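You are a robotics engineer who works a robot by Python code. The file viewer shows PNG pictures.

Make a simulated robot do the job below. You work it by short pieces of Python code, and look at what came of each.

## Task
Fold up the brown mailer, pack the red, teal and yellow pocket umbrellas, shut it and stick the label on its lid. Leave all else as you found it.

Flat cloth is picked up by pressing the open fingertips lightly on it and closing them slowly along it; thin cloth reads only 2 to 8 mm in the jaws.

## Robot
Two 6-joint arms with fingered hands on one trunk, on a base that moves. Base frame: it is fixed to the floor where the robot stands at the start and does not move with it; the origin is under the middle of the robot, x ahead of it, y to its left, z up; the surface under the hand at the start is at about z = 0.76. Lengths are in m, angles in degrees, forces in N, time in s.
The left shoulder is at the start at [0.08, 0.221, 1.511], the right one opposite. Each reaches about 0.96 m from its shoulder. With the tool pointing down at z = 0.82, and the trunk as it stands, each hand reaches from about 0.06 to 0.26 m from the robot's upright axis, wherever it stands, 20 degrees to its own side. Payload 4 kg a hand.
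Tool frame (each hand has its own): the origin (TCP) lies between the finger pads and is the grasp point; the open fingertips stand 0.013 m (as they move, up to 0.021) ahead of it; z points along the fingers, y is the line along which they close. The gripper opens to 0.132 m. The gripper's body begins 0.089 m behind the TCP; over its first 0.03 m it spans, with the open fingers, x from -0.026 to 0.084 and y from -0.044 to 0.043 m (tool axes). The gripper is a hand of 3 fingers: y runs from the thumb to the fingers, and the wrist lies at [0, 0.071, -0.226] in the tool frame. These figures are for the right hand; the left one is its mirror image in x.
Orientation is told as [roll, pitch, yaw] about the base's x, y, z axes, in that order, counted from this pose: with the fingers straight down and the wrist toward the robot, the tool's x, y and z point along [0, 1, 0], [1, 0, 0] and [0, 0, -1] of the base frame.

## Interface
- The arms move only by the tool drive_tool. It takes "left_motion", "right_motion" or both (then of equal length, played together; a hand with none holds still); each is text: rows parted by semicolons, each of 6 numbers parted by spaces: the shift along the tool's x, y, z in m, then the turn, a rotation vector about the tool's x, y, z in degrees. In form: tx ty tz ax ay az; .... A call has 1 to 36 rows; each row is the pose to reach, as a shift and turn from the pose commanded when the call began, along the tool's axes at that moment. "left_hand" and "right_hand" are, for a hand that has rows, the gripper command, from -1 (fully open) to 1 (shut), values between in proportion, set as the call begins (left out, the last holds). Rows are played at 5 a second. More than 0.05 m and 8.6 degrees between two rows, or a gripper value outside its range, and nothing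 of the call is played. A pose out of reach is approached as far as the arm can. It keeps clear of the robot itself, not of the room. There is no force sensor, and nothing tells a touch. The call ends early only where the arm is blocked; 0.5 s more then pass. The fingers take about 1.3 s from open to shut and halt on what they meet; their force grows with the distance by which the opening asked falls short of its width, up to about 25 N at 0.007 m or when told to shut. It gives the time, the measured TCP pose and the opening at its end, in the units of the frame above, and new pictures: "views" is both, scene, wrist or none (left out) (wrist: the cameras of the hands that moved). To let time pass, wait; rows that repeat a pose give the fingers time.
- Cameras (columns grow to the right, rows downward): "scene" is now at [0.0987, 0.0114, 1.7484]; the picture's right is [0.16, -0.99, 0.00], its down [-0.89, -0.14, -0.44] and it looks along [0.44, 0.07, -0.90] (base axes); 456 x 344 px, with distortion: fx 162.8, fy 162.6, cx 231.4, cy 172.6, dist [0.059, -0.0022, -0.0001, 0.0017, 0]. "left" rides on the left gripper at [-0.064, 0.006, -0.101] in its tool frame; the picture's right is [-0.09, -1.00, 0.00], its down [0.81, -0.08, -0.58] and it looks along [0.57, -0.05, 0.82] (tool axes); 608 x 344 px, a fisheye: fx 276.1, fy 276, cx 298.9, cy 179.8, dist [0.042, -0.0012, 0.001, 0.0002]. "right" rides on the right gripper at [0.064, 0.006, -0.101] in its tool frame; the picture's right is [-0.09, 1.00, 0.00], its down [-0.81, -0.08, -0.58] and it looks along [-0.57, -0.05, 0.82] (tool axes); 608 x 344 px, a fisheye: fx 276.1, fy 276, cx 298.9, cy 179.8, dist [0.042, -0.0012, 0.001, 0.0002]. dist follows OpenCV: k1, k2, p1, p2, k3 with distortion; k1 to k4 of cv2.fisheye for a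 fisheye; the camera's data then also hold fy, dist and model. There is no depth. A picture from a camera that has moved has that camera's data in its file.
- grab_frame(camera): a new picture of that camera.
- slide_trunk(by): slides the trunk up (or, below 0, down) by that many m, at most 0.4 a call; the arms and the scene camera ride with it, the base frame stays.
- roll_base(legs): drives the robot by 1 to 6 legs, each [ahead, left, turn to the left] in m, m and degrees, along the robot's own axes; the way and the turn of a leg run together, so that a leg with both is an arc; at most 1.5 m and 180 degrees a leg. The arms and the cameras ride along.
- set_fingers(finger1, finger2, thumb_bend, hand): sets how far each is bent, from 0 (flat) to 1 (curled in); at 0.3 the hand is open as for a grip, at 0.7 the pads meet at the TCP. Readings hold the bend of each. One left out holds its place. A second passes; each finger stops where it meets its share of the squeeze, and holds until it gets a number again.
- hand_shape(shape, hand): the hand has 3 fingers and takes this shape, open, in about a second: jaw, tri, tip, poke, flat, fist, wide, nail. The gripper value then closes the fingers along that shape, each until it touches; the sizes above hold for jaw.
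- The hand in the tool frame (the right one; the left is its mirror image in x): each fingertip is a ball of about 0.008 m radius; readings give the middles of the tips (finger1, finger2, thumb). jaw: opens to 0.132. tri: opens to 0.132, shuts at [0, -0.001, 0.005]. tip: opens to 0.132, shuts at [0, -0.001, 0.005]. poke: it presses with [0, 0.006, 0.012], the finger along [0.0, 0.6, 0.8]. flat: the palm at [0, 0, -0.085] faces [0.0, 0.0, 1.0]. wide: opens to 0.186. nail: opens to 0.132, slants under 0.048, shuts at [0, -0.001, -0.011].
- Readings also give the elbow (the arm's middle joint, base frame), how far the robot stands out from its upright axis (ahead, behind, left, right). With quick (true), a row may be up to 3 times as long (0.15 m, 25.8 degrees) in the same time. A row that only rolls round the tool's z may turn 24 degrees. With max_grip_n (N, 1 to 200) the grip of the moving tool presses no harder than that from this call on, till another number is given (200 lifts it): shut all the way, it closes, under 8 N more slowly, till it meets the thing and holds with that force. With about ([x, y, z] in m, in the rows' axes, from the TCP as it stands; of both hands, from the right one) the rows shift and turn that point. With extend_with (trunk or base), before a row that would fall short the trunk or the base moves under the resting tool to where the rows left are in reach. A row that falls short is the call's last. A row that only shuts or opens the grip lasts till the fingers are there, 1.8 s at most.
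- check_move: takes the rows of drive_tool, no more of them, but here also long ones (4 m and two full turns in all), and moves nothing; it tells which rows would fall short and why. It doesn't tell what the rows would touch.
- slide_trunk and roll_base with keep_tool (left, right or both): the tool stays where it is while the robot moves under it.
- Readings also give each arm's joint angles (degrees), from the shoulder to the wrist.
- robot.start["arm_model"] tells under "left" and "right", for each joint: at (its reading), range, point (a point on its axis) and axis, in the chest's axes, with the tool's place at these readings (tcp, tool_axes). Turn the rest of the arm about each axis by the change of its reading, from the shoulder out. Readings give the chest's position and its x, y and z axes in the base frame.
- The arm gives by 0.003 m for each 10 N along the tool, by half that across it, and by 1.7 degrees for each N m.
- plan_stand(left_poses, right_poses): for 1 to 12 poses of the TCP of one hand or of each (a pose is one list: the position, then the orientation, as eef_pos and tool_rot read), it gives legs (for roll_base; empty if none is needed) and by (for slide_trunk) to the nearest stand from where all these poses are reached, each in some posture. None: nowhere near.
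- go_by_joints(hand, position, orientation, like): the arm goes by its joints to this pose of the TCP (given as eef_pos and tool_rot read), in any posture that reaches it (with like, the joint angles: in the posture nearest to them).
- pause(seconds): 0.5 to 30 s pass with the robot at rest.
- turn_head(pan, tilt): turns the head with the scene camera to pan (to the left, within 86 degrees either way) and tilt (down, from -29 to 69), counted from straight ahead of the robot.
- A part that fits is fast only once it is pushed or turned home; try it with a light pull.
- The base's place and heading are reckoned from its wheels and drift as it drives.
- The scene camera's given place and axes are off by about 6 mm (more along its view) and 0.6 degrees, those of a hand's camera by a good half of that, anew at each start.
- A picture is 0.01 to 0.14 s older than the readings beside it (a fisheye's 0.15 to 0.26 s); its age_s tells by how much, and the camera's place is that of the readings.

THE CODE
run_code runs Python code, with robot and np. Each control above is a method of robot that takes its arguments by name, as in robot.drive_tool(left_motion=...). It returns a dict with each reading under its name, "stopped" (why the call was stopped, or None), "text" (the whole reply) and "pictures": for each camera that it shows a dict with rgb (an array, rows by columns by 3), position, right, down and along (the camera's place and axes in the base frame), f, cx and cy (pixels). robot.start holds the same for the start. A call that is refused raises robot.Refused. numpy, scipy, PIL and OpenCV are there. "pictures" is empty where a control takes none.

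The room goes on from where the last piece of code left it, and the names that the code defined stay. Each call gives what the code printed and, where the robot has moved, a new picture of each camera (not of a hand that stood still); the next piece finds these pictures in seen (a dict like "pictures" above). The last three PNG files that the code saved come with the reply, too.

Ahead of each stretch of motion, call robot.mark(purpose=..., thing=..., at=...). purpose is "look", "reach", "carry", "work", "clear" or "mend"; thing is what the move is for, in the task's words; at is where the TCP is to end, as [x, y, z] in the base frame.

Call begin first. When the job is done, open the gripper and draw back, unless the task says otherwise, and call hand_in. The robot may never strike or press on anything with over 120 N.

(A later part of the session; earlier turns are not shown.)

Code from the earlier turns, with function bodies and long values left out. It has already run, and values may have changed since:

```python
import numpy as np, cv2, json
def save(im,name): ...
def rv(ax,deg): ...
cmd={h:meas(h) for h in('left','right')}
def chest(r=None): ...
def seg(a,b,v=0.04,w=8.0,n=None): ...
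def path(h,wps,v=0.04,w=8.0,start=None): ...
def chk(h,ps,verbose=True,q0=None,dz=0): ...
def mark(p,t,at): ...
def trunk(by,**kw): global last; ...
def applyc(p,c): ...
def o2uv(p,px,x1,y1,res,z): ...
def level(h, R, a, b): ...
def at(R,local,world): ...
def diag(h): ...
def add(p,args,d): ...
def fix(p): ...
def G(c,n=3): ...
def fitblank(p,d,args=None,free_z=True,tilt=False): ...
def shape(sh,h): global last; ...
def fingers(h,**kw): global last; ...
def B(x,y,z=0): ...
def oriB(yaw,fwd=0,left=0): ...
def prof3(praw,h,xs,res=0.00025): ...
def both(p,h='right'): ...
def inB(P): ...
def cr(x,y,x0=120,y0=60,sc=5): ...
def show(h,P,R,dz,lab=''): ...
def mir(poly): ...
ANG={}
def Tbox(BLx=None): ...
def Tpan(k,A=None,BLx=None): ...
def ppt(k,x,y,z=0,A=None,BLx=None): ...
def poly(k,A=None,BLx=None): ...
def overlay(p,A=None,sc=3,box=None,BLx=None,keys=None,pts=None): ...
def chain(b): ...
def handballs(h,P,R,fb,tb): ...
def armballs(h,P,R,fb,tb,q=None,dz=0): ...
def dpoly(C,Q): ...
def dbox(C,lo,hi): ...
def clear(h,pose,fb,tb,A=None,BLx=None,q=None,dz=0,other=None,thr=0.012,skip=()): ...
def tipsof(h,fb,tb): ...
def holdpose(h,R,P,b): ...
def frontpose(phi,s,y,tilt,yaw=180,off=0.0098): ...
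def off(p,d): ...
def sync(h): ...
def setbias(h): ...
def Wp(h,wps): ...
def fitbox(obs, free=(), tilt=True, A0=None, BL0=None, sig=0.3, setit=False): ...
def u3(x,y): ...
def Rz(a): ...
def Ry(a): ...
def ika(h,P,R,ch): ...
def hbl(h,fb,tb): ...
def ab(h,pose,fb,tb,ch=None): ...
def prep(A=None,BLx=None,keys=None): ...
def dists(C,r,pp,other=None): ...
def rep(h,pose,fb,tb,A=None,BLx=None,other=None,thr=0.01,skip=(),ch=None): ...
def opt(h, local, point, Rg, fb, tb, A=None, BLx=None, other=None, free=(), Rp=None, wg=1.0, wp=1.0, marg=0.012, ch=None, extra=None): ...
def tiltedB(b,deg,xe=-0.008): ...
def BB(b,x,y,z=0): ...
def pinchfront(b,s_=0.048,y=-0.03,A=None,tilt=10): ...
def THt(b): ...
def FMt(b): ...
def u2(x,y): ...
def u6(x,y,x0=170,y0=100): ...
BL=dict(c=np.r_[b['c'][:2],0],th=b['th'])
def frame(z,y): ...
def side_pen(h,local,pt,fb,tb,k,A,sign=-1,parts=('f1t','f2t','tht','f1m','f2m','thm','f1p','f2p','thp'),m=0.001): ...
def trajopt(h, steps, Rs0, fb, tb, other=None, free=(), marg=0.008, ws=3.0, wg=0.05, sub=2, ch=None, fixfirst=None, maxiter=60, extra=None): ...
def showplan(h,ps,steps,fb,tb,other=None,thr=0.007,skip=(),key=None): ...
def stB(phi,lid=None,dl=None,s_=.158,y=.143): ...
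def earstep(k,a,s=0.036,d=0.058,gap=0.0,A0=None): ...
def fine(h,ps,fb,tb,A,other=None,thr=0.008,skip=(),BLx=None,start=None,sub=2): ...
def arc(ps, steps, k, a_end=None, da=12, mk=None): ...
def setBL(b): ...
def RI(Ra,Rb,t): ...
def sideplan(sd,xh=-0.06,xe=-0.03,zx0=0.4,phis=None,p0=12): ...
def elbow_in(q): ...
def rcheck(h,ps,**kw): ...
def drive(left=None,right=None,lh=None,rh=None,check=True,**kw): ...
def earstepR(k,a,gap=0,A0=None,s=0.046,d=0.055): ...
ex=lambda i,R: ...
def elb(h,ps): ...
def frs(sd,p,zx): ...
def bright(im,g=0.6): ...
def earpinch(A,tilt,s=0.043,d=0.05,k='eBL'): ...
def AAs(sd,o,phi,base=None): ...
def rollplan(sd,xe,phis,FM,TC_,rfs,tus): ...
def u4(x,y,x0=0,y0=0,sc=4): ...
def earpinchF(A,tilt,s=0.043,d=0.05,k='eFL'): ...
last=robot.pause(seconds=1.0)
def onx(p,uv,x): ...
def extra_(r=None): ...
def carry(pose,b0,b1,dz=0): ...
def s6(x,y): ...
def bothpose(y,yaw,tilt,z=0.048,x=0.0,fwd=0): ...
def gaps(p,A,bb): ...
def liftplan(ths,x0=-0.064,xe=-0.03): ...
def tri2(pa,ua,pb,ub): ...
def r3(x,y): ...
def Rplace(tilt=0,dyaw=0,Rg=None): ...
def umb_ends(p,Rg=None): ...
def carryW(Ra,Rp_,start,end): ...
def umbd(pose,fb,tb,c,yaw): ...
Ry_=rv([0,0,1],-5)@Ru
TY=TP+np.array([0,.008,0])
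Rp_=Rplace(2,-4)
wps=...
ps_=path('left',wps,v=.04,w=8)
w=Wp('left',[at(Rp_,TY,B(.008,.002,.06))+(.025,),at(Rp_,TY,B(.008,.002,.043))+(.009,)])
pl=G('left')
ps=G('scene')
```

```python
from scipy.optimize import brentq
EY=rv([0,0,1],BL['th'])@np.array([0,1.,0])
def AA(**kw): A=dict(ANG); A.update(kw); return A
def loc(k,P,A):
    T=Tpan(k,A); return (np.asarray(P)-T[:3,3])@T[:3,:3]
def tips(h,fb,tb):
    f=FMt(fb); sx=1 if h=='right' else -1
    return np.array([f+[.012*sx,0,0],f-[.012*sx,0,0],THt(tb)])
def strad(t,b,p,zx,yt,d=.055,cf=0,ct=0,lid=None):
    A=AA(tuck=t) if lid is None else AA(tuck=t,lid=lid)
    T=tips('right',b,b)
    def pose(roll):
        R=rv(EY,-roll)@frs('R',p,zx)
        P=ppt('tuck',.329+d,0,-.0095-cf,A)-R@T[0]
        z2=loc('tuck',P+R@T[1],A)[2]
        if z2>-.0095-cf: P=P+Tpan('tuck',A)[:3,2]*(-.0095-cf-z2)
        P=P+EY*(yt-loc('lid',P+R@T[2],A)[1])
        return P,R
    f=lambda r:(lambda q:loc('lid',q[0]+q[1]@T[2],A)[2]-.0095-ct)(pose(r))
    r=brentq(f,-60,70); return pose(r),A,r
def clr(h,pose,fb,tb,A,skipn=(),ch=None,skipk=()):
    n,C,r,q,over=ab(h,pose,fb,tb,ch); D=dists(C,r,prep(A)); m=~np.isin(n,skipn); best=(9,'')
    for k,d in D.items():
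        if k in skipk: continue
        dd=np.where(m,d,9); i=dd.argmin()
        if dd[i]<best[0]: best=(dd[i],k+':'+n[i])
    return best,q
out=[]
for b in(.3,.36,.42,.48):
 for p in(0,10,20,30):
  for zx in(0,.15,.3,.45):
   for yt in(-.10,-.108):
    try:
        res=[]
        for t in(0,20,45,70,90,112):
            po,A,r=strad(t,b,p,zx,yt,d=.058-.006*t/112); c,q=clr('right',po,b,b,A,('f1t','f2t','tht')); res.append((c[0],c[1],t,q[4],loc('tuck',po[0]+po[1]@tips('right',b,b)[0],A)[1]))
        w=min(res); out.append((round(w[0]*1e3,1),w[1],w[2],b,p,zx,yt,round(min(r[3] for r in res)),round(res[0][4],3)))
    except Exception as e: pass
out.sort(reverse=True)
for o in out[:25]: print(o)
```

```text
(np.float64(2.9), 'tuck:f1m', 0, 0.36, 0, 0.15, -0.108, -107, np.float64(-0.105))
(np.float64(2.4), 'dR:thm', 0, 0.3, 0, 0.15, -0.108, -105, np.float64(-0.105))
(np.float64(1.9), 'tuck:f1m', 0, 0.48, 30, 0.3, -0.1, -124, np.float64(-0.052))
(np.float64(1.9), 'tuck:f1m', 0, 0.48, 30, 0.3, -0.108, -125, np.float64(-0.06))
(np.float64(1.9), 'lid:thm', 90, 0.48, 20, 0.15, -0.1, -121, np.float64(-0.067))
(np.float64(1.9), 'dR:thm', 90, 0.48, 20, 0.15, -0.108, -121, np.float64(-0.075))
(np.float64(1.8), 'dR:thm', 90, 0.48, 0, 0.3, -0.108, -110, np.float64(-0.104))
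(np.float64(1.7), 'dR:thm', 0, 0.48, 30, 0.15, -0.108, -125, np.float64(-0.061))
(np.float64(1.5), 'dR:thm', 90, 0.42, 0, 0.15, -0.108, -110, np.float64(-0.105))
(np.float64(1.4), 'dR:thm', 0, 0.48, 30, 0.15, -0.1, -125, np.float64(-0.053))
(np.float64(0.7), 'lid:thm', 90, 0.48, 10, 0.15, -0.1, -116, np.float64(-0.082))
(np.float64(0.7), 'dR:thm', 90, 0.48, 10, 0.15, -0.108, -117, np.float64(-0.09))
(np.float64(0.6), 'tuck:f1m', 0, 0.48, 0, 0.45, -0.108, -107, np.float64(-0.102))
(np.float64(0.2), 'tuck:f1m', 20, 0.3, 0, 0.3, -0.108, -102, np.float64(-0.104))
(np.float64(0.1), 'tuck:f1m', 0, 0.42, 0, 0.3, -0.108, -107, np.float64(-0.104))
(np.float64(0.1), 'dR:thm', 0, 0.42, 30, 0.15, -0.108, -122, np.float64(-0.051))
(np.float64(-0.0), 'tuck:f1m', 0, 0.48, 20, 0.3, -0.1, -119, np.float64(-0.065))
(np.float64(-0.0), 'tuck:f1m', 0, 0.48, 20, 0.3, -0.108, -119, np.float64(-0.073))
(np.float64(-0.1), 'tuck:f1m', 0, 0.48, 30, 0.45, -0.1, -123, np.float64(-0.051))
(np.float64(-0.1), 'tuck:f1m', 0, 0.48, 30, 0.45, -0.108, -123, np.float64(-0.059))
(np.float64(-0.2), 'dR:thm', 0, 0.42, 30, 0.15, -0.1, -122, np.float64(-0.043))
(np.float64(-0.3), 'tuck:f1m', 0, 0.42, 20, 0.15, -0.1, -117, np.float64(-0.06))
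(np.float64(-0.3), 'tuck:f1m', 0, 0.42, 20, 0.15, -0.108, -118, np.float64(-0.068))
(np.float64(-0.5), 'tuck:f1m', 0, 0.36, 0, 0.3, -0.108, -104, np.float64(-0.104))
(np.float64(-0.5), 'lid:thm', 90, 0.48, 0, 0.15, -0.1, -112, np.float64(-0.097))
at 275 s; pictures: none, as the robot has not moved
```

```python
def chz(dz): c,Rc=chest(); return (c+[0,0,dz],Rc)
def poke(sd,a,L,s,d,p,zx,b=.68,c=0,A0=None):
    h='right' if sd=='R' else 'left'; sg=-1 if sd=='R' else 1; k='d'+sd
    A=dict(A0 or ANG); A[k]=a; A['lid']=L+90-A['back']
    R=frs(sd,p,zx); T=tips(h,b,b)
    P=ppt(k,.163+s,sg*(.1205+d),-.0095-c,A)-R@T[0]
    z=max(loc(k,P+R@x,A)[2] for x in T)
    P=P+Tpan(k,A)[:3,2]*(-.0095-c-z)
    return (P,R),A
L0=ANG['back']+ANG['lid']-90
def corner(h,L,t,b,tilt,y,dF=.04,cF=0,side=0,A0=None):
    A=dict(A0 or ANG); A.update(tuck=t,lid=L+90-A['back'])
    R=oriB(180 if h=='right' else -180,tilt,side)
    P=ppt('tuck',.329+dF,y,-.0095-cF,A)-R@FMt(b)
    return (P,R),A
for dz in(.08,.12,.16):
    ch=chz(dz); print('dz',dz)
    for t in(0,45,90,112):
        po,A,r=strad(t,.46,20,.2,-.102,d=.058-.006*t/112); print(' tuck',t,round(r),rep('right',po,.46,.46,A,thr=.006,ch=ch))
    for sd,h in(('L','left'),('R','right')):
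        for a,L,d,zx in((0,L0,.056,0),(50,L0,.05,.15),(100,L0,.04,.35),(100,30,.04,.35),(100,60,.04,.35)):
            po,A=poke(sd,a,L,.11,d,20,zx,A0=AA(tuck=58)); print(' ',sd,a,round(L),rep(h,po,.68,.68,A,thr=.006,ch=ch))
    for h in('left','right'):
        for L,t in((55,58),(55,100),(72,100)):
            po,A=corner(h,L,t,.5,20,0,A0=AA(dL=92,dR=92)); print(' corner',h,L,t,rep(h,po,.5,.5,A,thr=.012,ch=ch))
```

```text
dz 0.08
 tuck 0 -24 dR:thm=3 dR:thp=5 dR:tht=5 lid:thm=3 lid:tht=1 tuck:f1m=1 tuck:f1t=1 q=[5, 31, 62, 29, -108, -75]
 tuck 45 3 dR:thm=4 dR:tht=5 lid:thm=4 lid:tht=1 tuck:f1m=5 tuck:f1t=1 q=[6, 15, 84, 30, -90, -86]
 tuck 90 17 dR:thm=3 dR:tht=5 lid:thm=3 lid:tht=1 tuck:f1t=1 q=[7, 8, 86, 34, -73, -97]
 tuck 112 16 dR:thm=3 dR:tht=5 lid:thm=3 lid:tht=1 tuck:f1t=1 tuck:f2t=3 q=[7, 8, 82, 34, -72, -98]
  L 0 -5 dL:f1m=-2 dL:f1t=0 q=[16, 35, 41, 29, -85, -110]
  L 50 -5 dL:f1m=4 dL:f1t=2 q=[16, 18, 69, 30, -88, -99]
  L 100 -5 dL:f1t=2 dL:f2t=5 q=[12, 8, 82, 30, -81, -87]
  L 100 30 dL:f1t=2 dL:f2t=5 q=[14, -1, 85, 31, -77, -92]
  L 100 60 dL:f1m=6 dL:f1t=2 eFL:tht=6 iL:tht=2 oL:tht=-5 sL:tht=-5 q=[15, -2, 77, 33, -70, -98]
  R 0 -5 dR:f1m=-2 dR:f1t=0 q=[15, 39, 34, 29, -83, -112] OVER 0.008
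  R 50 -5 dR:f1m=4 dR:f1t=1 q=[15, 20, 66, 30, -88, -101]
  R 100 -5 dR:f1t=1 dR:f2t=5 q=[11, 10, 80, 31, -81, -89]
  R 100 30 dR:f1t=2 dR:f2t=5 q=[13, 1, 83, 31, -78, -93]
  R 100 60 dR:f1m=6 dR:f1t=1 eFR:tht=6 iR:tht=2 oR:tht=-5 sR:tht=-5 q=[14, 0, 75, 33, -70, -99]
 corner left 55 58 tuck:f1t=1 tuck:f2t=1 q=[-43, -8, 108, -45, -58, -126]
 corner left 55 100 tuck:f1t=1 tuck:f2t=1 q=[-41, -7, 102, -46, -54, -124]
 corner left 72 100 front:f1t=10 front:f2t=10 lid:tht=2 tuck:f1t=1 tuck:f2t=1 q=[-42, -7, 95, -52, -49, -115]
 corner right 55 58 tuck:f1t=1 tuck:f2t=1 q=[-42, -9, 109, -44, -56, -129]
 corner right 55 100 tuck:f1t=1 tuck:f2t=1 q=[-41, -7, 103, -44, -52, -127]
 corner right 72 100 front:f1t=10 front:f2t=10 lid:tht=2 tuck:f1t=1 tuck:f2t=1 q=[-42, -8, 95, -51, -47, -117]
dz 0.12
 tuck 0 -24 dR:thm=3 dR:thp=5 dR:tht=5 lid:thm=3 lid:tht=1 tuck:f1m=1 tuck:f1t=1 q=[5, 32, 53, 28, -101, -78]
 tuck 45 3 dR:thm=4 dR:tht=5 lid:thm=4 lid:tht=1 tuck:f1m=5 tuck:f1t=1 q=[6, 15, 77, 31, -84, -89]
 tuck 90 17 dR:thm=3 dR:tht=5 lid:thm=3 lid:tht=1 tuck:f1t=1 q=[7, 8, 78, 35, -68, -101]
 tuck 112 16 dR:thm=3 dR:tht=5 lid:thm=3 lid:tht=1 tuck:f1t=1 tuck:f2t=3 q=[7, 9, 74, 36, -66, -103]
  L 0 -5 dL:f1m=-2 dL:f1t=0 q=[16, 46, 12, 31, -69, -119] OVER 0.022
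  L 50 -5 dL:f1m=4 dL:f1t=2 q=[16, 19, 60, 31, -81, -103]
  L 100 -5 dL:f1t=2 dL:f2t=5 q=[12, 9, 74, 31, -74, -91]
  L 100 30 dL:f1t=2 dL:f2t=5 q=[14, 1, 77, 32, -71, -95]
  L 100 60 dL:f1m=6 dL:f1t=2 eFL:tht=6 iL:tht=2 oL:tht=-5 sL:tht=-5 q=[15, 1, 67, 35, -63, -102]
  R 0 -5 dR:f1m=-2 dR:f1t=0 q=[15, 47, 12, 31, -70, -119] OVER 0.032
  R 50 -5 dR:f1m=4 dR:f1t=1 q=[15, 22, 56, 31, -81, -105]
  R 100 -5 dR:f1t=1 dR:f2t=5 q=[11, 11, 71, 31, -75, -93]
  R 100 30 dR:f1t=2 dR:f2t=5 q=[13, 3, 74, 32, -72, -97]
  R 100 60 dR:f1m=6 dR:f1t=1 eFR:tht=6 iR:tht=2 oR:tht=-5 sR:tht=-5 q=[14, 3, 64, 35, -64, -104]
 corner left 55 58 tuck:f1t=1 tuck:f2t=1 q=[-43, -8, 102, -49, -54, -120]
 corner left 55 100 tuck:f1t=1 tuck:f2t=1 q=[-41, -6, 95, -50, -50, -118]
 corner left 72 100 front:f1t=10 front:f2t=10 lid:tht=2 tuck:f1t=1 tuck:f2t=1 q=[-42, -6, 87, -57, -46, -107]
 corner right 55 58 tuck:f1t=1 tuck:f2t=1 q=[-42, -9, 102, -47, -51, -123]
 corner right 55 100 tuck:f1t=1 tuck:f2t=1 q=[-41, -7, 96, -49, -47, -120]
 corner right 72 100 front:f1t=10 front:f2t=10 lid:tht=2 tuck:f1t=1 tuck:f2t=1 q=[-42, -6, 87, -56, -43, -110]
dz 0.16
 tuck 0 -24 dR:thm=3 dR:thp=5 dR:tht=5 lid:thm=3 lid:tht=1 tuck:f1m=1 tuck:f1t=1 q=[5, 35, 42, 27, -94, -83]
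 tuck 45 3 dR:thm=4 dR:tht=5 lid:thm=4 lid:tht=1 tuck:f1m=5 tuck:f1t=1 q=[6, 16, 69, 31, -78, -93]
 tuck 90 17 dR:thm=3 dR:tht=5 lid:thm=3 lid:tht=1 tuck:f1t=1 q=[7, 10, 69, 37, -62, -106]
 tuck 112 16 dR:thm=3 dR:tht=5 lid:thm=3 lid:tht=1 tuck:f1t=1 tuck:f2t=3 q=[7, 11, 64, 38, -60, -108]
  L 0 -5 dL:f1m=-2 dL:f1t=0 q=[16, 44, 12, 32, -67, -120] OVER 0.047
  L 50 -5 dL:f1m=4 dL:f1t=2 q=[16, 23, 47, 32, -74, -108]
  L 100 -5 dL:f1t=2 dL:f2t=5 q=[12, 11, 64, 33, -68, -95]
  L 100 30 dL:f1t=2 dL:f2t=5 q=[14, 4, 66, 34, -65, -100]
  L 100 60 dL:f1m=6 dL:f1t=2 eFL:tht=6 iL:tht=2 oL:tht=-5 sL:tht=-5 q=[15, 5, 53, 38, -56, -108]
  R 0 -5 dR:f1m=-2 dR:f1t=0 q=[15, 44, 12, 31, -68, -121] OVER 0.057
  R 50 -5 dR:f1m=4 dR:f1t=1 q=[15, 26, 42, 32, -73, -110]
  R 100 -5 dR:f1t=1 dR:f2t=5 q=[11, 13, 61, 33, -68, -97]
  R 100 30 dR:f1t=2 dR:f2t=5 q=[13, 6, 64, 34, -65, -102]
  R 100 60 dR:f1m=6 dR:f1t=1 eFR:tht=6 iR:tht=2 oR:tht=-5 sR:tht=-5 q=[14, 8, 50, 38, -56, -110]
 corner left 55 58 tuck:f1t=1 tuck:f2t=1 q=[-43, -8, 94, -53, -49, -114]
 corner left 55 100 tuck:f1t=1 tuck:f2t=1 q=[-41, -5, 87, -55, -45, -110]
 corner left 72 100 front:f1t=10 front:f2t=10 lid:tht=2 tuck:f1t=1 tuck:f2t=1 q=[-42, -4, 77, -64, -42, -98]
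 corner right 55 58 tuck:f1t=1 tuck:f2t=1 q=[-42, -8, 95, -51, -47, -116]
 corner right 55 100 tuck:f1t=1 tuck:f2t=1 q=[-41, -6, 88, -54, -43, -113]
 corner right 72 100 front:f1t=10 front:f2t=10 lid:tht=2 tuck:f1t=1 tuck:f2t=1 q=[-42, -4, 78, -63, -39, -100]
at 275 s; pictures: none, as the robot has not moved
```

```python
trunk(0.08)
for h in cmd: sync(h); setbias(h)
pl=G('left'); ps=G('scene'); pr=G('right')
save(overlay(pl,sc=2),'a.png'); save(overlay(ps,sc=6,box=(180,90,320,210)),'b.png'); save(overlay(pr,sc=2),'c.png')
```

```text
left P=[0.132  0.0146 0.8918] dP=[0. 0. 0.] dR=0.0 gap=0.0656 bend=[0.5, 0.5, 0.5] q=[ -26.    4.   92.  -12.  -54. -150.]
right P=[ 0.1989 -0.2191  0.9961] dP=[0. 0. 0.] dR=0.0 gap=0.0121 bend=[0.66, 0.66, 0.66] q=[  19.   19.   82.   19. -101.  -99.]
chest [-0.387  0.003  1.491] None
sync left [-0.2 -0.7 -0.7] 0.06
bias left [-0.1 -0.4 -0.4]
sync right [0.7 0.1 1.5] 0.14
bias right [0.3 0.  0.7]
at 276 s; pictures: scene, right, left, a.png, b.png, c.png
```

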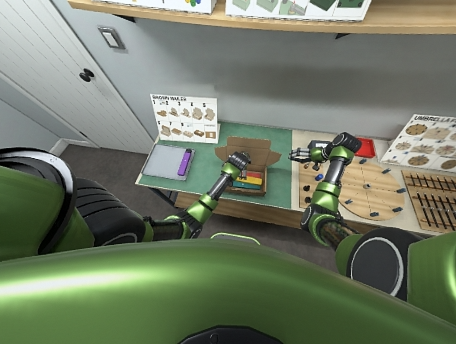

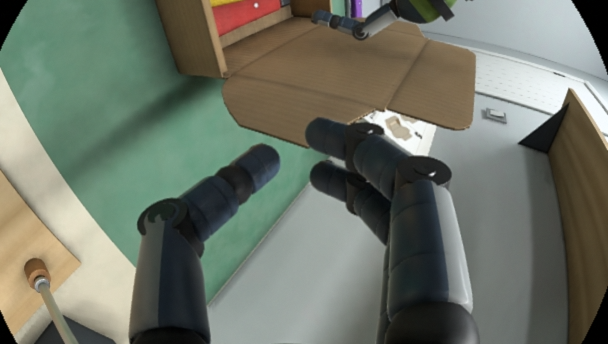

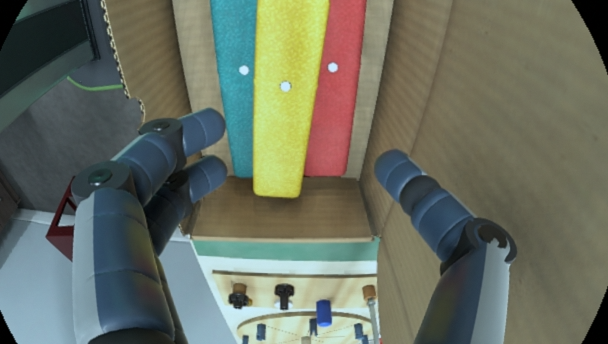

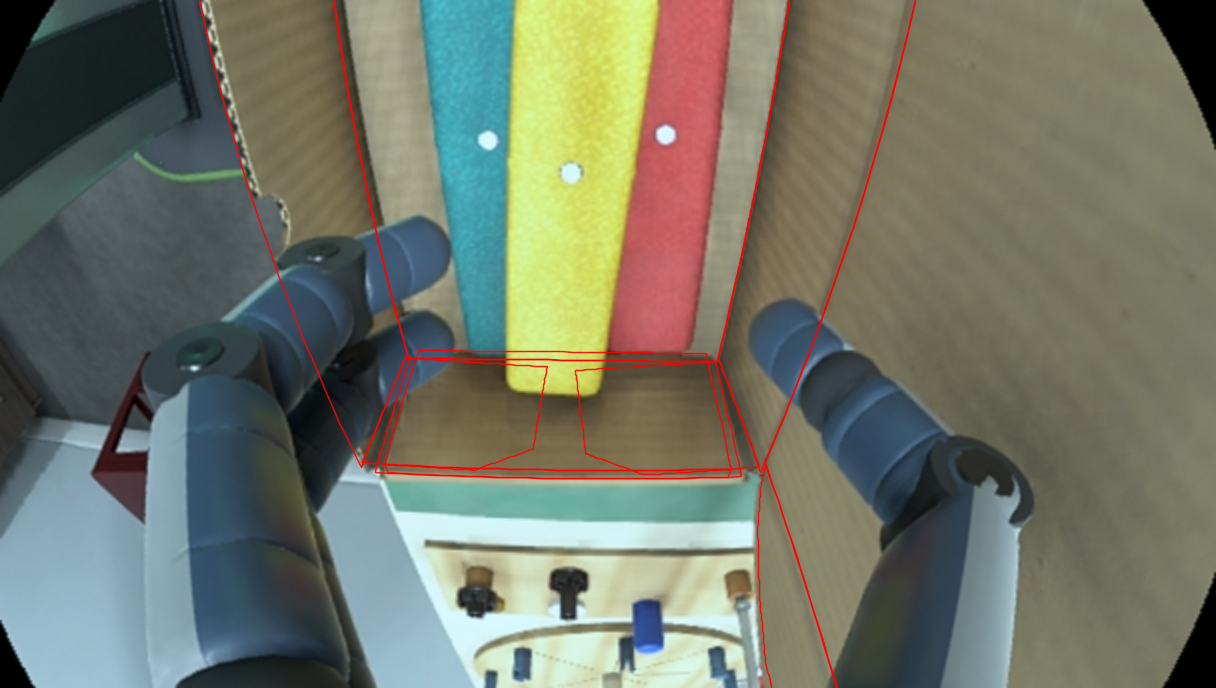

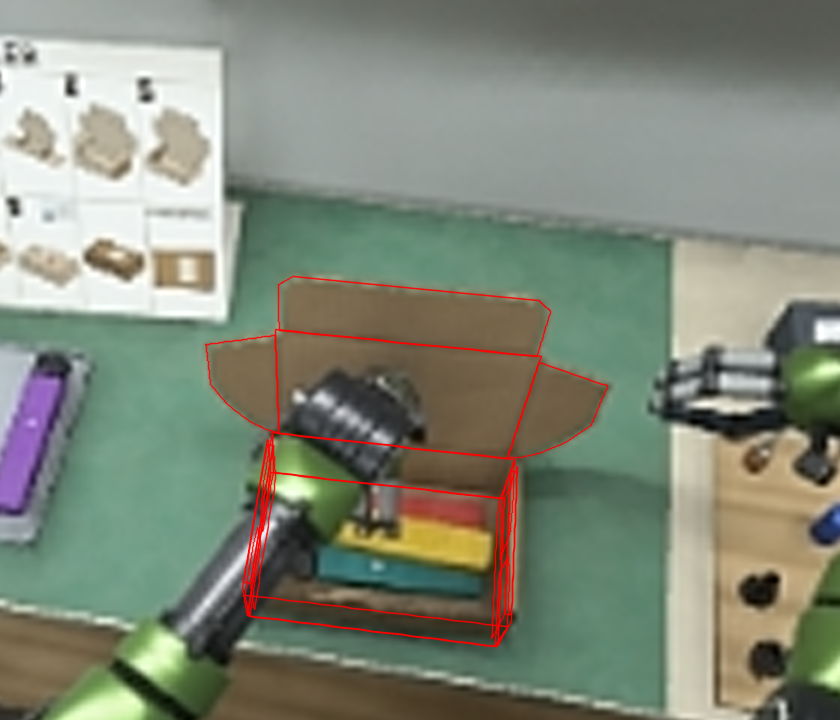

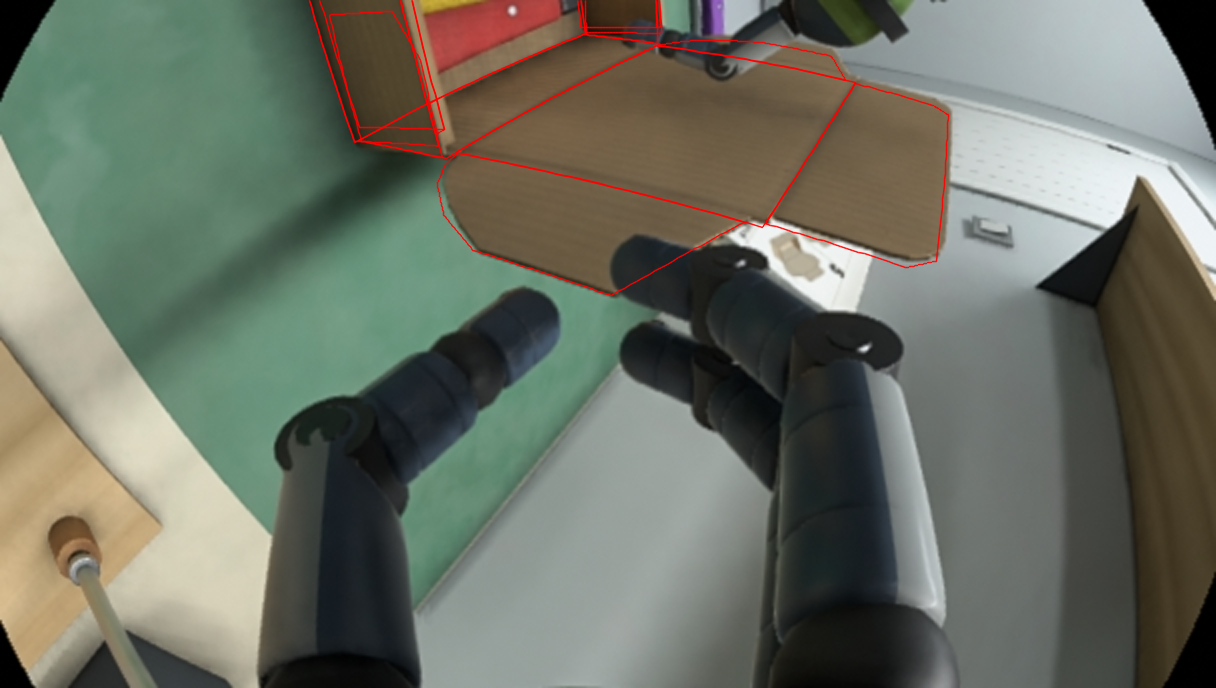

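```python
def poke(sd,a,L,s,d,p,zx,b=.68,c=0,A0=None):
    h='right' if sd=='R' else 'left'; sg=-1 if sd=='R' else 1; k='d'+sd
    A=dict(A0 or ANG); A[k]=a; A['lid']=L+90-A['back']
    R=frs(sd,p,zx); T=tips(h,b,b)
    P=ppt(k,.163+s,sg*(.1205+d),-.0095-c,A)-R@T[0]
    n,C,r=hbl(h,b,b); m=np.isin(n[:len(C)],('f1t','f2t','tht')); Lc=loc(k,P+C[m]@R.T,A); ins=np.abs(Lc[:,1])<.1205+.067
    z=max(Lc[ins,2]+r[:len(C)][m][ins])
    P=P+Tpan(k,A)[:3,2]*(-.0015-c-z)
    return (P,R),A
bS=.46; pS=16; zS=.2
S0,_,r0=strad(0,bS,pS,zS,-.102,d=.058,cf=.005,ct=.006); print(r0)
Spre=(S0[0]-EY*.06+np.array([-.002,0,0]),S0[1])
pR=path('right',[Spre,S0+(.025,)],v=.04,w=8)
Lw,_=poke('L',0,L0,.11,.057,20,.15,c=.008)
c0=cmd['left']
wl=[(B(.005,.05,.16),RI(c0[1],Lw[1],.15)),(B(.02,.15,.185),RI(c0[1],Lw[1],.55)),(B(.07,.225,.19),RI(c0[1],Lw[1],.9)),(Lw[0]+EY*.038,Lw[1]),Lw+(.02,)]
pL=path('left',wl,v=.045,w=8.3)
print(len(pR),len(pL)); chk('right',pR); chk('left',pL); elb('left',pL); elb('right',pR)
print('R'); fine('right',pR,bS,bS,ANG,thr=.006)
print('L'); fine('left',pL[:5],.5,.5,ANG,thr=.008); fine('left',pL[5:],.68,.68,ANG,thr=.008,start=pL[4])
rcheck('right',pR); rcheck('left',pL);
```

```text
-31.057097812281047
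8 18
right 8 rows; ik err 0.0000 min [   6.   22.   52.   20. -112.  -94.] max [  17.   35.   77.   32. -104.  -72.] end [   6.   33.   55.   32. -110.  -72.] maxstep 7.0
left 18 rows; ik err 0.0000 min [ -23.    2.   46.   -9.  -91. -149.] max [  22.   32.   99.   31.  -58. -103.] end [  17.   29.   51.   31.  -82. -103.] maxstep 14.0
[(0.13, 0.197), (0.128, 0.201), (0.126, 0.205), (0.131, 0.208), (0.137, 0.211), (0.144, 0.215), (0.151, 0.22), (0.157, 0.225), (0.164, 0.231), (0.177, 0.239), (0.19, 0.248), (0.202, 0.257), (0.213, 0.267), (0.224, 0.278), (0.255, 0.289), (0.291, 0.301), (0.286, 0.291), (0.281, 0.282)]
[(0.247, -0.274), (0.265, -0.274), (0.282, -0.274), (0.3, -0.273), (0.318, -0.272), (0.316, -0.263), (0.314, -0.254), (0.313, -0.246)]
R
5 1.0 tuck:f1t=5 q=[10, 34, 54, 31, -111, -76]
6 0.5 tuck:f1t=6 q=[9, 34, 54, 31, -111, -75]
6 1.0 tuck:f1t=6 q=[8, 34, 55, 32, -111, -74]
7 1.0  q=[6, 33, 55, 32, -110, -72]
L
4 1.0  q=[-8, 4, 98, 4, -72, -143]
12 1.0 dL:f1m=7 q=[17, 29, 51, 31, -82, -103]
check: ['every row is in reach', 'right fingertips at the last pose, as now bent (base frame): [[0.717, -0.054, 1.035], [0.734, -0.067, 1.024], [0.708, -0.063, 1.006]]']
check: ['every row is in reach', 'left fingertips at the last pose, as now bent (base frame): [[0.835, 0.166, 0.977], [0.858, 0.159, 0.979], [0.859, 0.189, 0.901]]']
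at 276 s; pictures: scene
```

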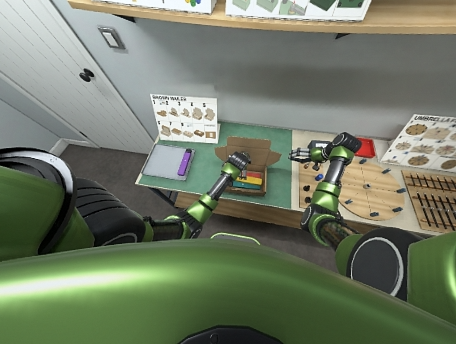

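```python
pS=13
S0,_,r0=strad(0,bS,pS,zS,-.102,d=.058,cf=.005,ct=.006)
Spre=(S0[0]-EY*.06+np.array([-.001,0,0]),S0[1])
pR=seg(cmd['right'],Spre,n=11)+seg(Spre,S0,n=6)
chk('right',pR); fine('right',pR,bS,bS,ANG,thr=.005)
mark('reach','lid of the brown mailer (tuck flap and dust flap)',S0[0])
drive(pL,pR,lh=0.9,rh=-0.2)
for h in cmd: setbias(h)
pl=G('left'); ps=G('scene'); pr=G('right')
save(overlay(pl,sc=2),'a.png'); save(overlay(ps,sc=6,box=(180,90,320,210)),'b.png'); save(overlay(pr,sc=2),'c.png')
```

```text
right 17 rows; ik err 0.0000 min [   7.   21.   51.   19. -111.  -97.] max [  18.   35.   79.   35. -102.  -73.] end [   7.   32.   55.   35. -109.  -73.] maxstep 3.0
16 1.0  q=[7, 32, 55, 35, -109, -73]
left P=[0.2445 0.2041 0.9408] dP=[ 0.1 -0.2  2.1] dR=0.3 gap=0.0064 bend=[0.68, 0.68, 0.68] q=[  17.   27.   54.   30.  -83. -102.]
right P=[ 0.2323 -0.0794  1.0186] dP=[-0.3 -0.3  1.5] dR=0.2 gap=0.0802 bend=[0.46, 0.46, 0.45] q=[   7.   32.   57.   35. -110.  -72.]
bias left [ 0.5 -1.3  1. ]
bias right [ 1.7 -1.5  2.6]
at 281 s; pictures: scene, right, left, a.png, b.png, c.png
```

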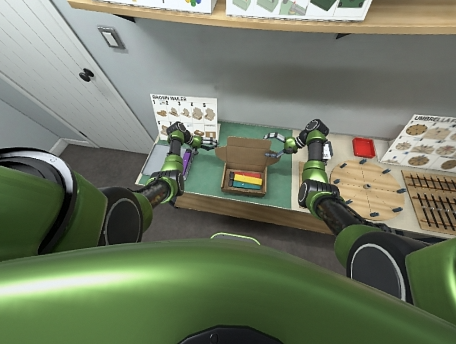

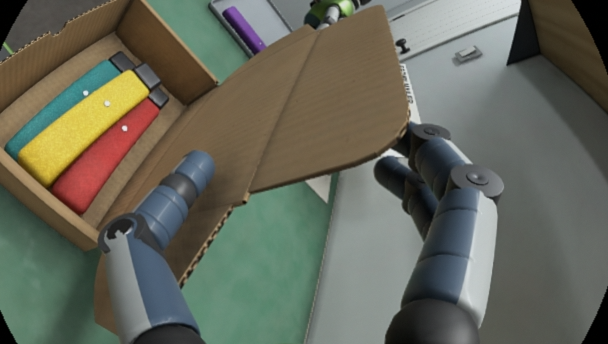

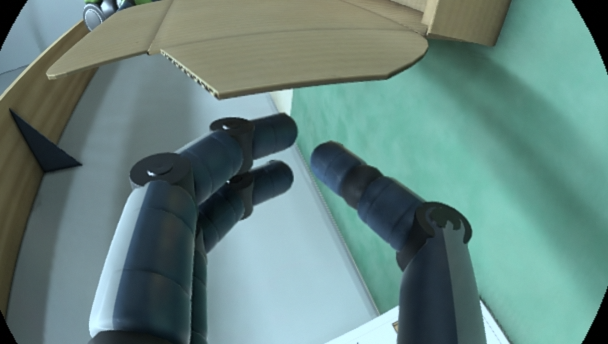

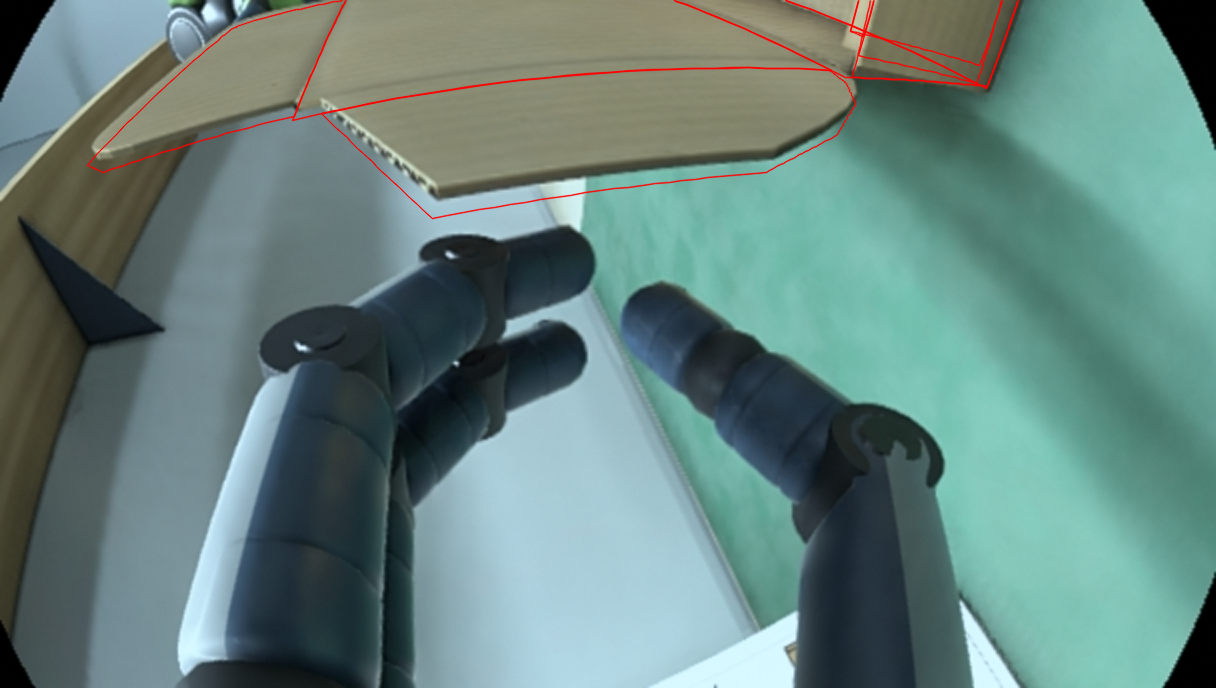

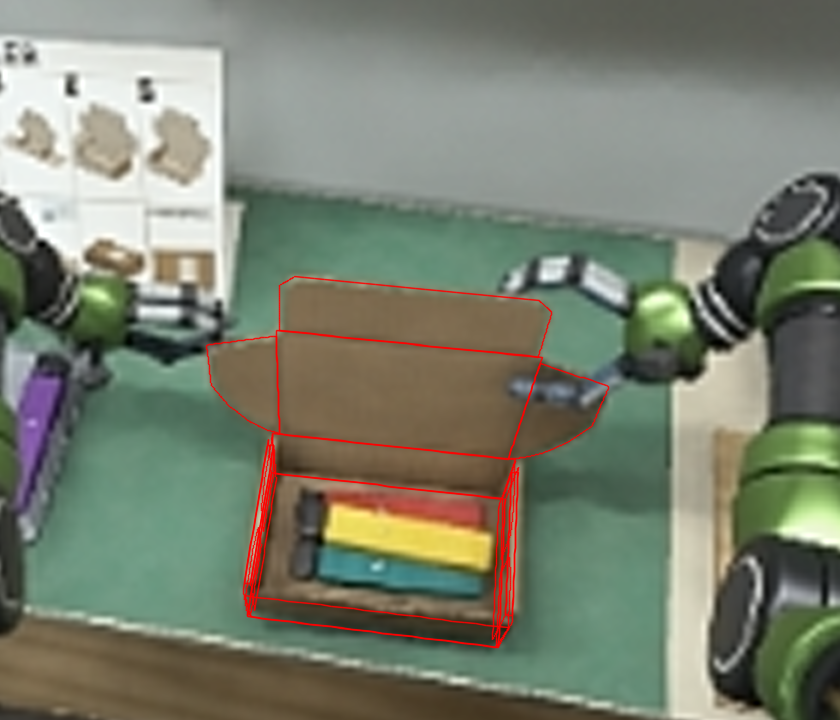

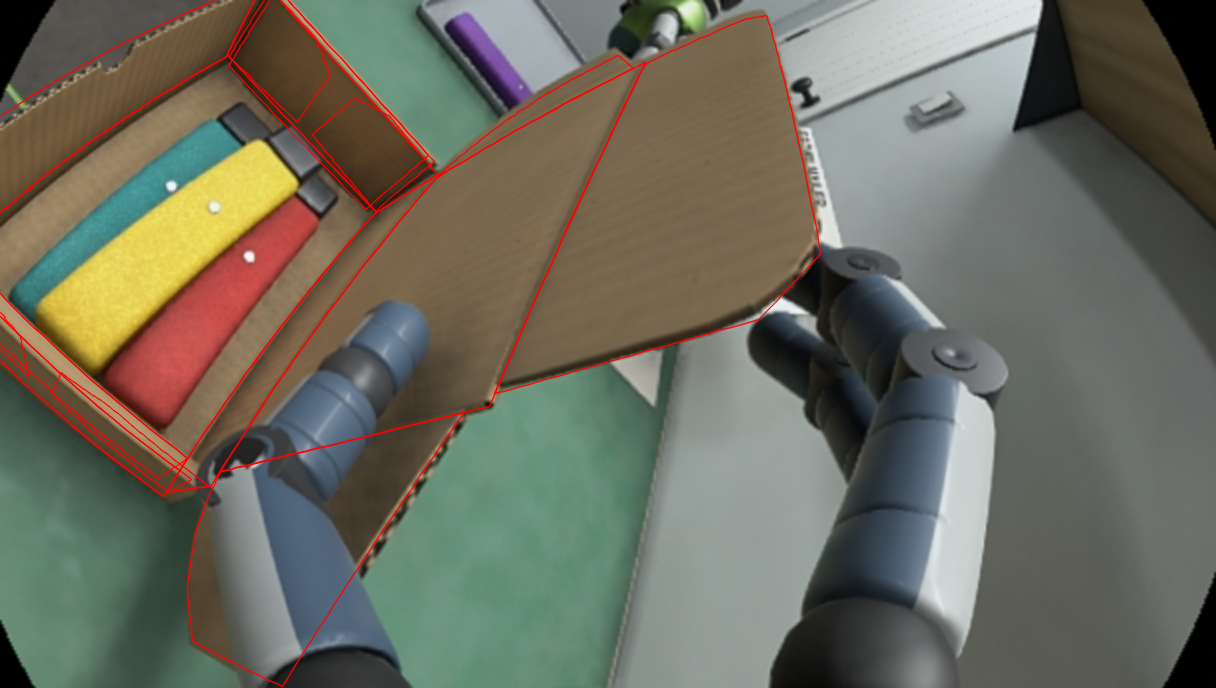

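```python
obs=[(pl,'dL',(.2974,.1875),u2(438,193)),(pl,'dL',(.2355,.1885),u2(775,154)),(pl,'lid',(.3283,.119),u2(298,106)),(pl,'lid',(.164,.1205),u2(853,74)),
     (pr,'lid',(.3283,-.1205),u2(491,404)),(pr,'tuck',(.4,.103),u2(764,14)),(pr,'tuck',(.4,-.103),u2(818,250)),(pr,'dR',(.2355,-.1885),u2(193,640)),(pr,'lid',(.3283,.119),u2(641,65)),(pr,'lid',(.164,.1205),u2(438,175)),
     (pr,'base',(-.0835,.122),u2(228,57)),(pr,'base',(.0835,.122),u2(375,211))]
b_,A_=fitbox(obs,free=('back','lid','dL','dR','tuck'),tilt=False)
save(overlay(pl,A_,sc=2,BLx=b_),'a.png'); save(overlay(ps,A_,sc=6,box=(180,90,320,210),BLx=b_),'b.png'); save(overlay(pr,A_,sc=2,BLx=b_),'c.png')
```

```text
c [ 0.1186  0.0132 -0.0008] th 2.8 tilt [0.1 0.3] {'back': 85.4, 'lid': 0.9, 'dL': 2.2, 'dR': 1.9, 'tuck': -0.8} res [1.7 3.9 2.9 8.7 0.9 1.1 1.6 2.1 2.7 0.8 2.8 3. ]
at 281 s; pictures: a.png, b.png, c.png
```

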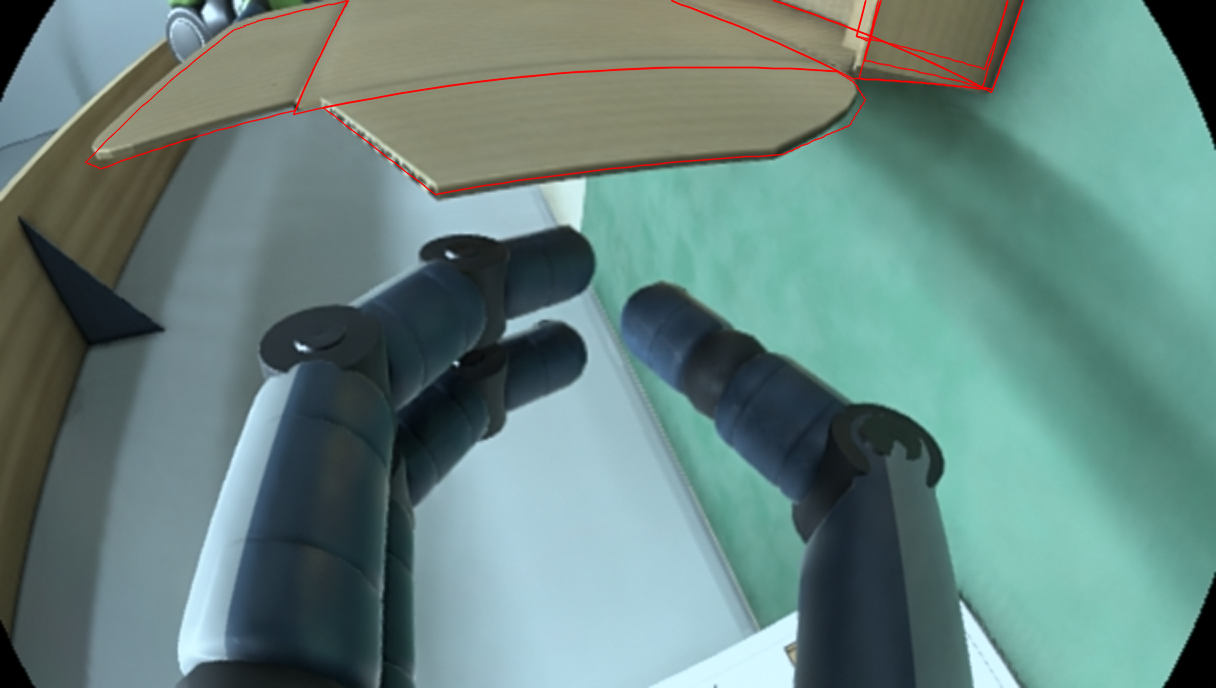

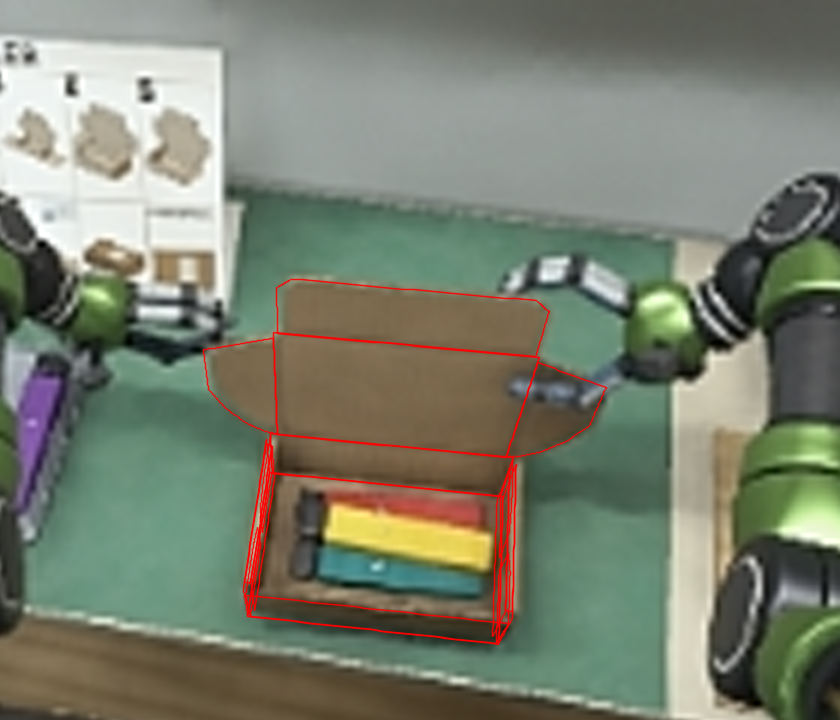

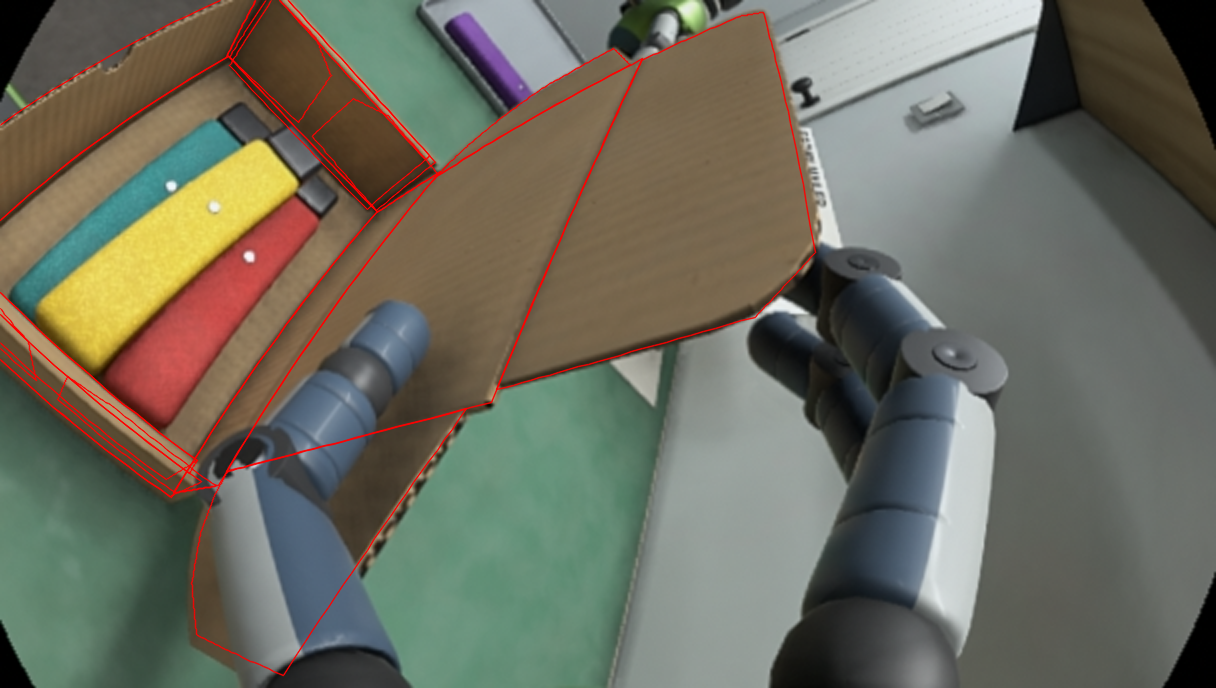

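```python
BL['c']=np.array([.118,.012,0]); BL['th']=2.5; ANG.update(back=85.2,lid=.8,dL=2,dR=1.5,tuck=0); L0=-4
EY=rv([0,0,1],BL['th'])@np.array([0,1.,0])
ts=[0,10,20,30,41,52,63,74,85,95,104,112]
SS=[strad(t,bS,pS+3*t/112,zS,-.102,d=.057-.007*t/112) for t in ts]
pR=path('right',Wp('right',[s[0] for s in SS]),v=.03,w=8.3)
print(len(pR),[round(s[2]) for s in SS]); chk('right',pR); elb('right',pR)
for s,t in zip(SS,ts): print(t,rep('right',s[0],bS,bS,s[1],thr=.004),loc('lid',s[0][0]+s[0][1]@THt(bS),s[1]).round(3))
```

```text
12 [-23, -17, -11, -5, 1, 6, 10, 13, 15, 16, 16, 15]
right 12 rows; ik err 0.0000 min [   7.    9.   61.   35. -105. -102.] max [  8.  29.  82.  39. -72. -77.] end [   8.    9.   77.   39.  -72. -102.] maxstep 6.0
[(0.288, -0.248), (0.269, -0.246), (0.25, -0.245), (0.233, -0.243), (0.216, -0.241), (0.201, -0.24), (0.188, -0.238), (0.179, -0.237), (0.174, -0.236), (0.172, -0.236), (0.173, -0.236), (0.175, -0.236)]
0 lid:tht=1 tuck:f1m=-1 tuck:f1t=1 q=[7, 29, 61, 35, -105, -77] [ 0.295 -0.102  0.01 ]
10 dR:thm=4 lid:tht=1 tuck:f1m=0 tuck:f1t=2 q=[7, 25, 67, 35, -102, -79] [ 0.294 -0.102  0.01 ]
20 dR:thm=4 lid:thm=4 lid:tht=1 tuck:f1m=1 tuck:f1t=2 q=[8, 22, 72, 35, -98, -82] [ 0.292 -0.102  0.01 ]
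30 dR:thm=4 lid:thm=4 lid:tht=1 tuck:f1m=2 tuck:f1t=1 q=[8, 19, 75, 36, -95, -85] [ 0.289 -0.102  0.01 ]
41 dR:thm=3 lid:thm=3 lid:tht=1 tuck:f1m=3 tuck:f1t=2 q=[8, 16, 78, 36, -90, -88] [ 0.286 -0.102  0.009]
52 dR:thm=3 lid:thm=3 lid:tht=1 tuck:f1t=2 q=[8, 14, 80, 37, -86, -92] [ 0.281 -0.102  0.009]
63 dR:thm=3 lid:thm=3 lid:tht=1 tuck:f1t=1 q=[8, 12, 82, 38, -82, -95] [ 0.276 -0.102  0.01 ]
74 dR:thm=3 lid:thm=3 lid:tht=1 tuck:f1t=1 q=[9, 10, 82, 39, -78, -98] [ 0.269 -0.102  0.009]
85 dR:thm=3 lid:thm=3 lid:tht=1 tuck:f1t=2 q=[9, 10, 81, 39, -76, -100] [ 0.261 -0.102  0.009]
95 dR:thm=3 lid:thm=3 lid:tht=1 tuck:f1t=1 q=[9, 9, 80, 39, -74, -101] [ 0.253 -0.102  0.009]
104 dR:thm=3 lid:thm=3 lid:tht=1 tuck:f1t=2 q=[8, 9, 79, 39, -73, -102] [ 0.244 -0.102  0.009]
112 dR:thm=3 lid:thm=3 lid:tht=1 tuck:f1t=1 tuck:f2t=2 q=[8, 10, 77, 39, -73, -102] [ 0.237 -0.102  0.01 ]
at 281 s; pictures: none, as the robot has not moved
```

```python
mark('work','tuck flap of the brown mailer',pR[-1][0])
drive(None,pR); ANG['tuck']=112
def shots(A=None):
    global pl,ps,pr
    pl=G('left'); ps=G('scene'); pr=G('right')
    save(overlay(pl,A,sc=2),'a.png'); save(overlay(ps,A,sc=6,box=(180,90,320,210)),'b.png'); save(overlay(pr,A,sc=2),'c.png')
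shots()
```

```text
right P=[ 0.1943 -0.0778  0.9604] dP=[-1.2 -2.1  4.2] dR=0.6 gap=0.0815 bend=[0.43, 0.44, 0.47] q=[   9.    9.   78.   39.  -74. -102.]
at 284 s; pictures: scene, right, a.png, b.png, c.png
```

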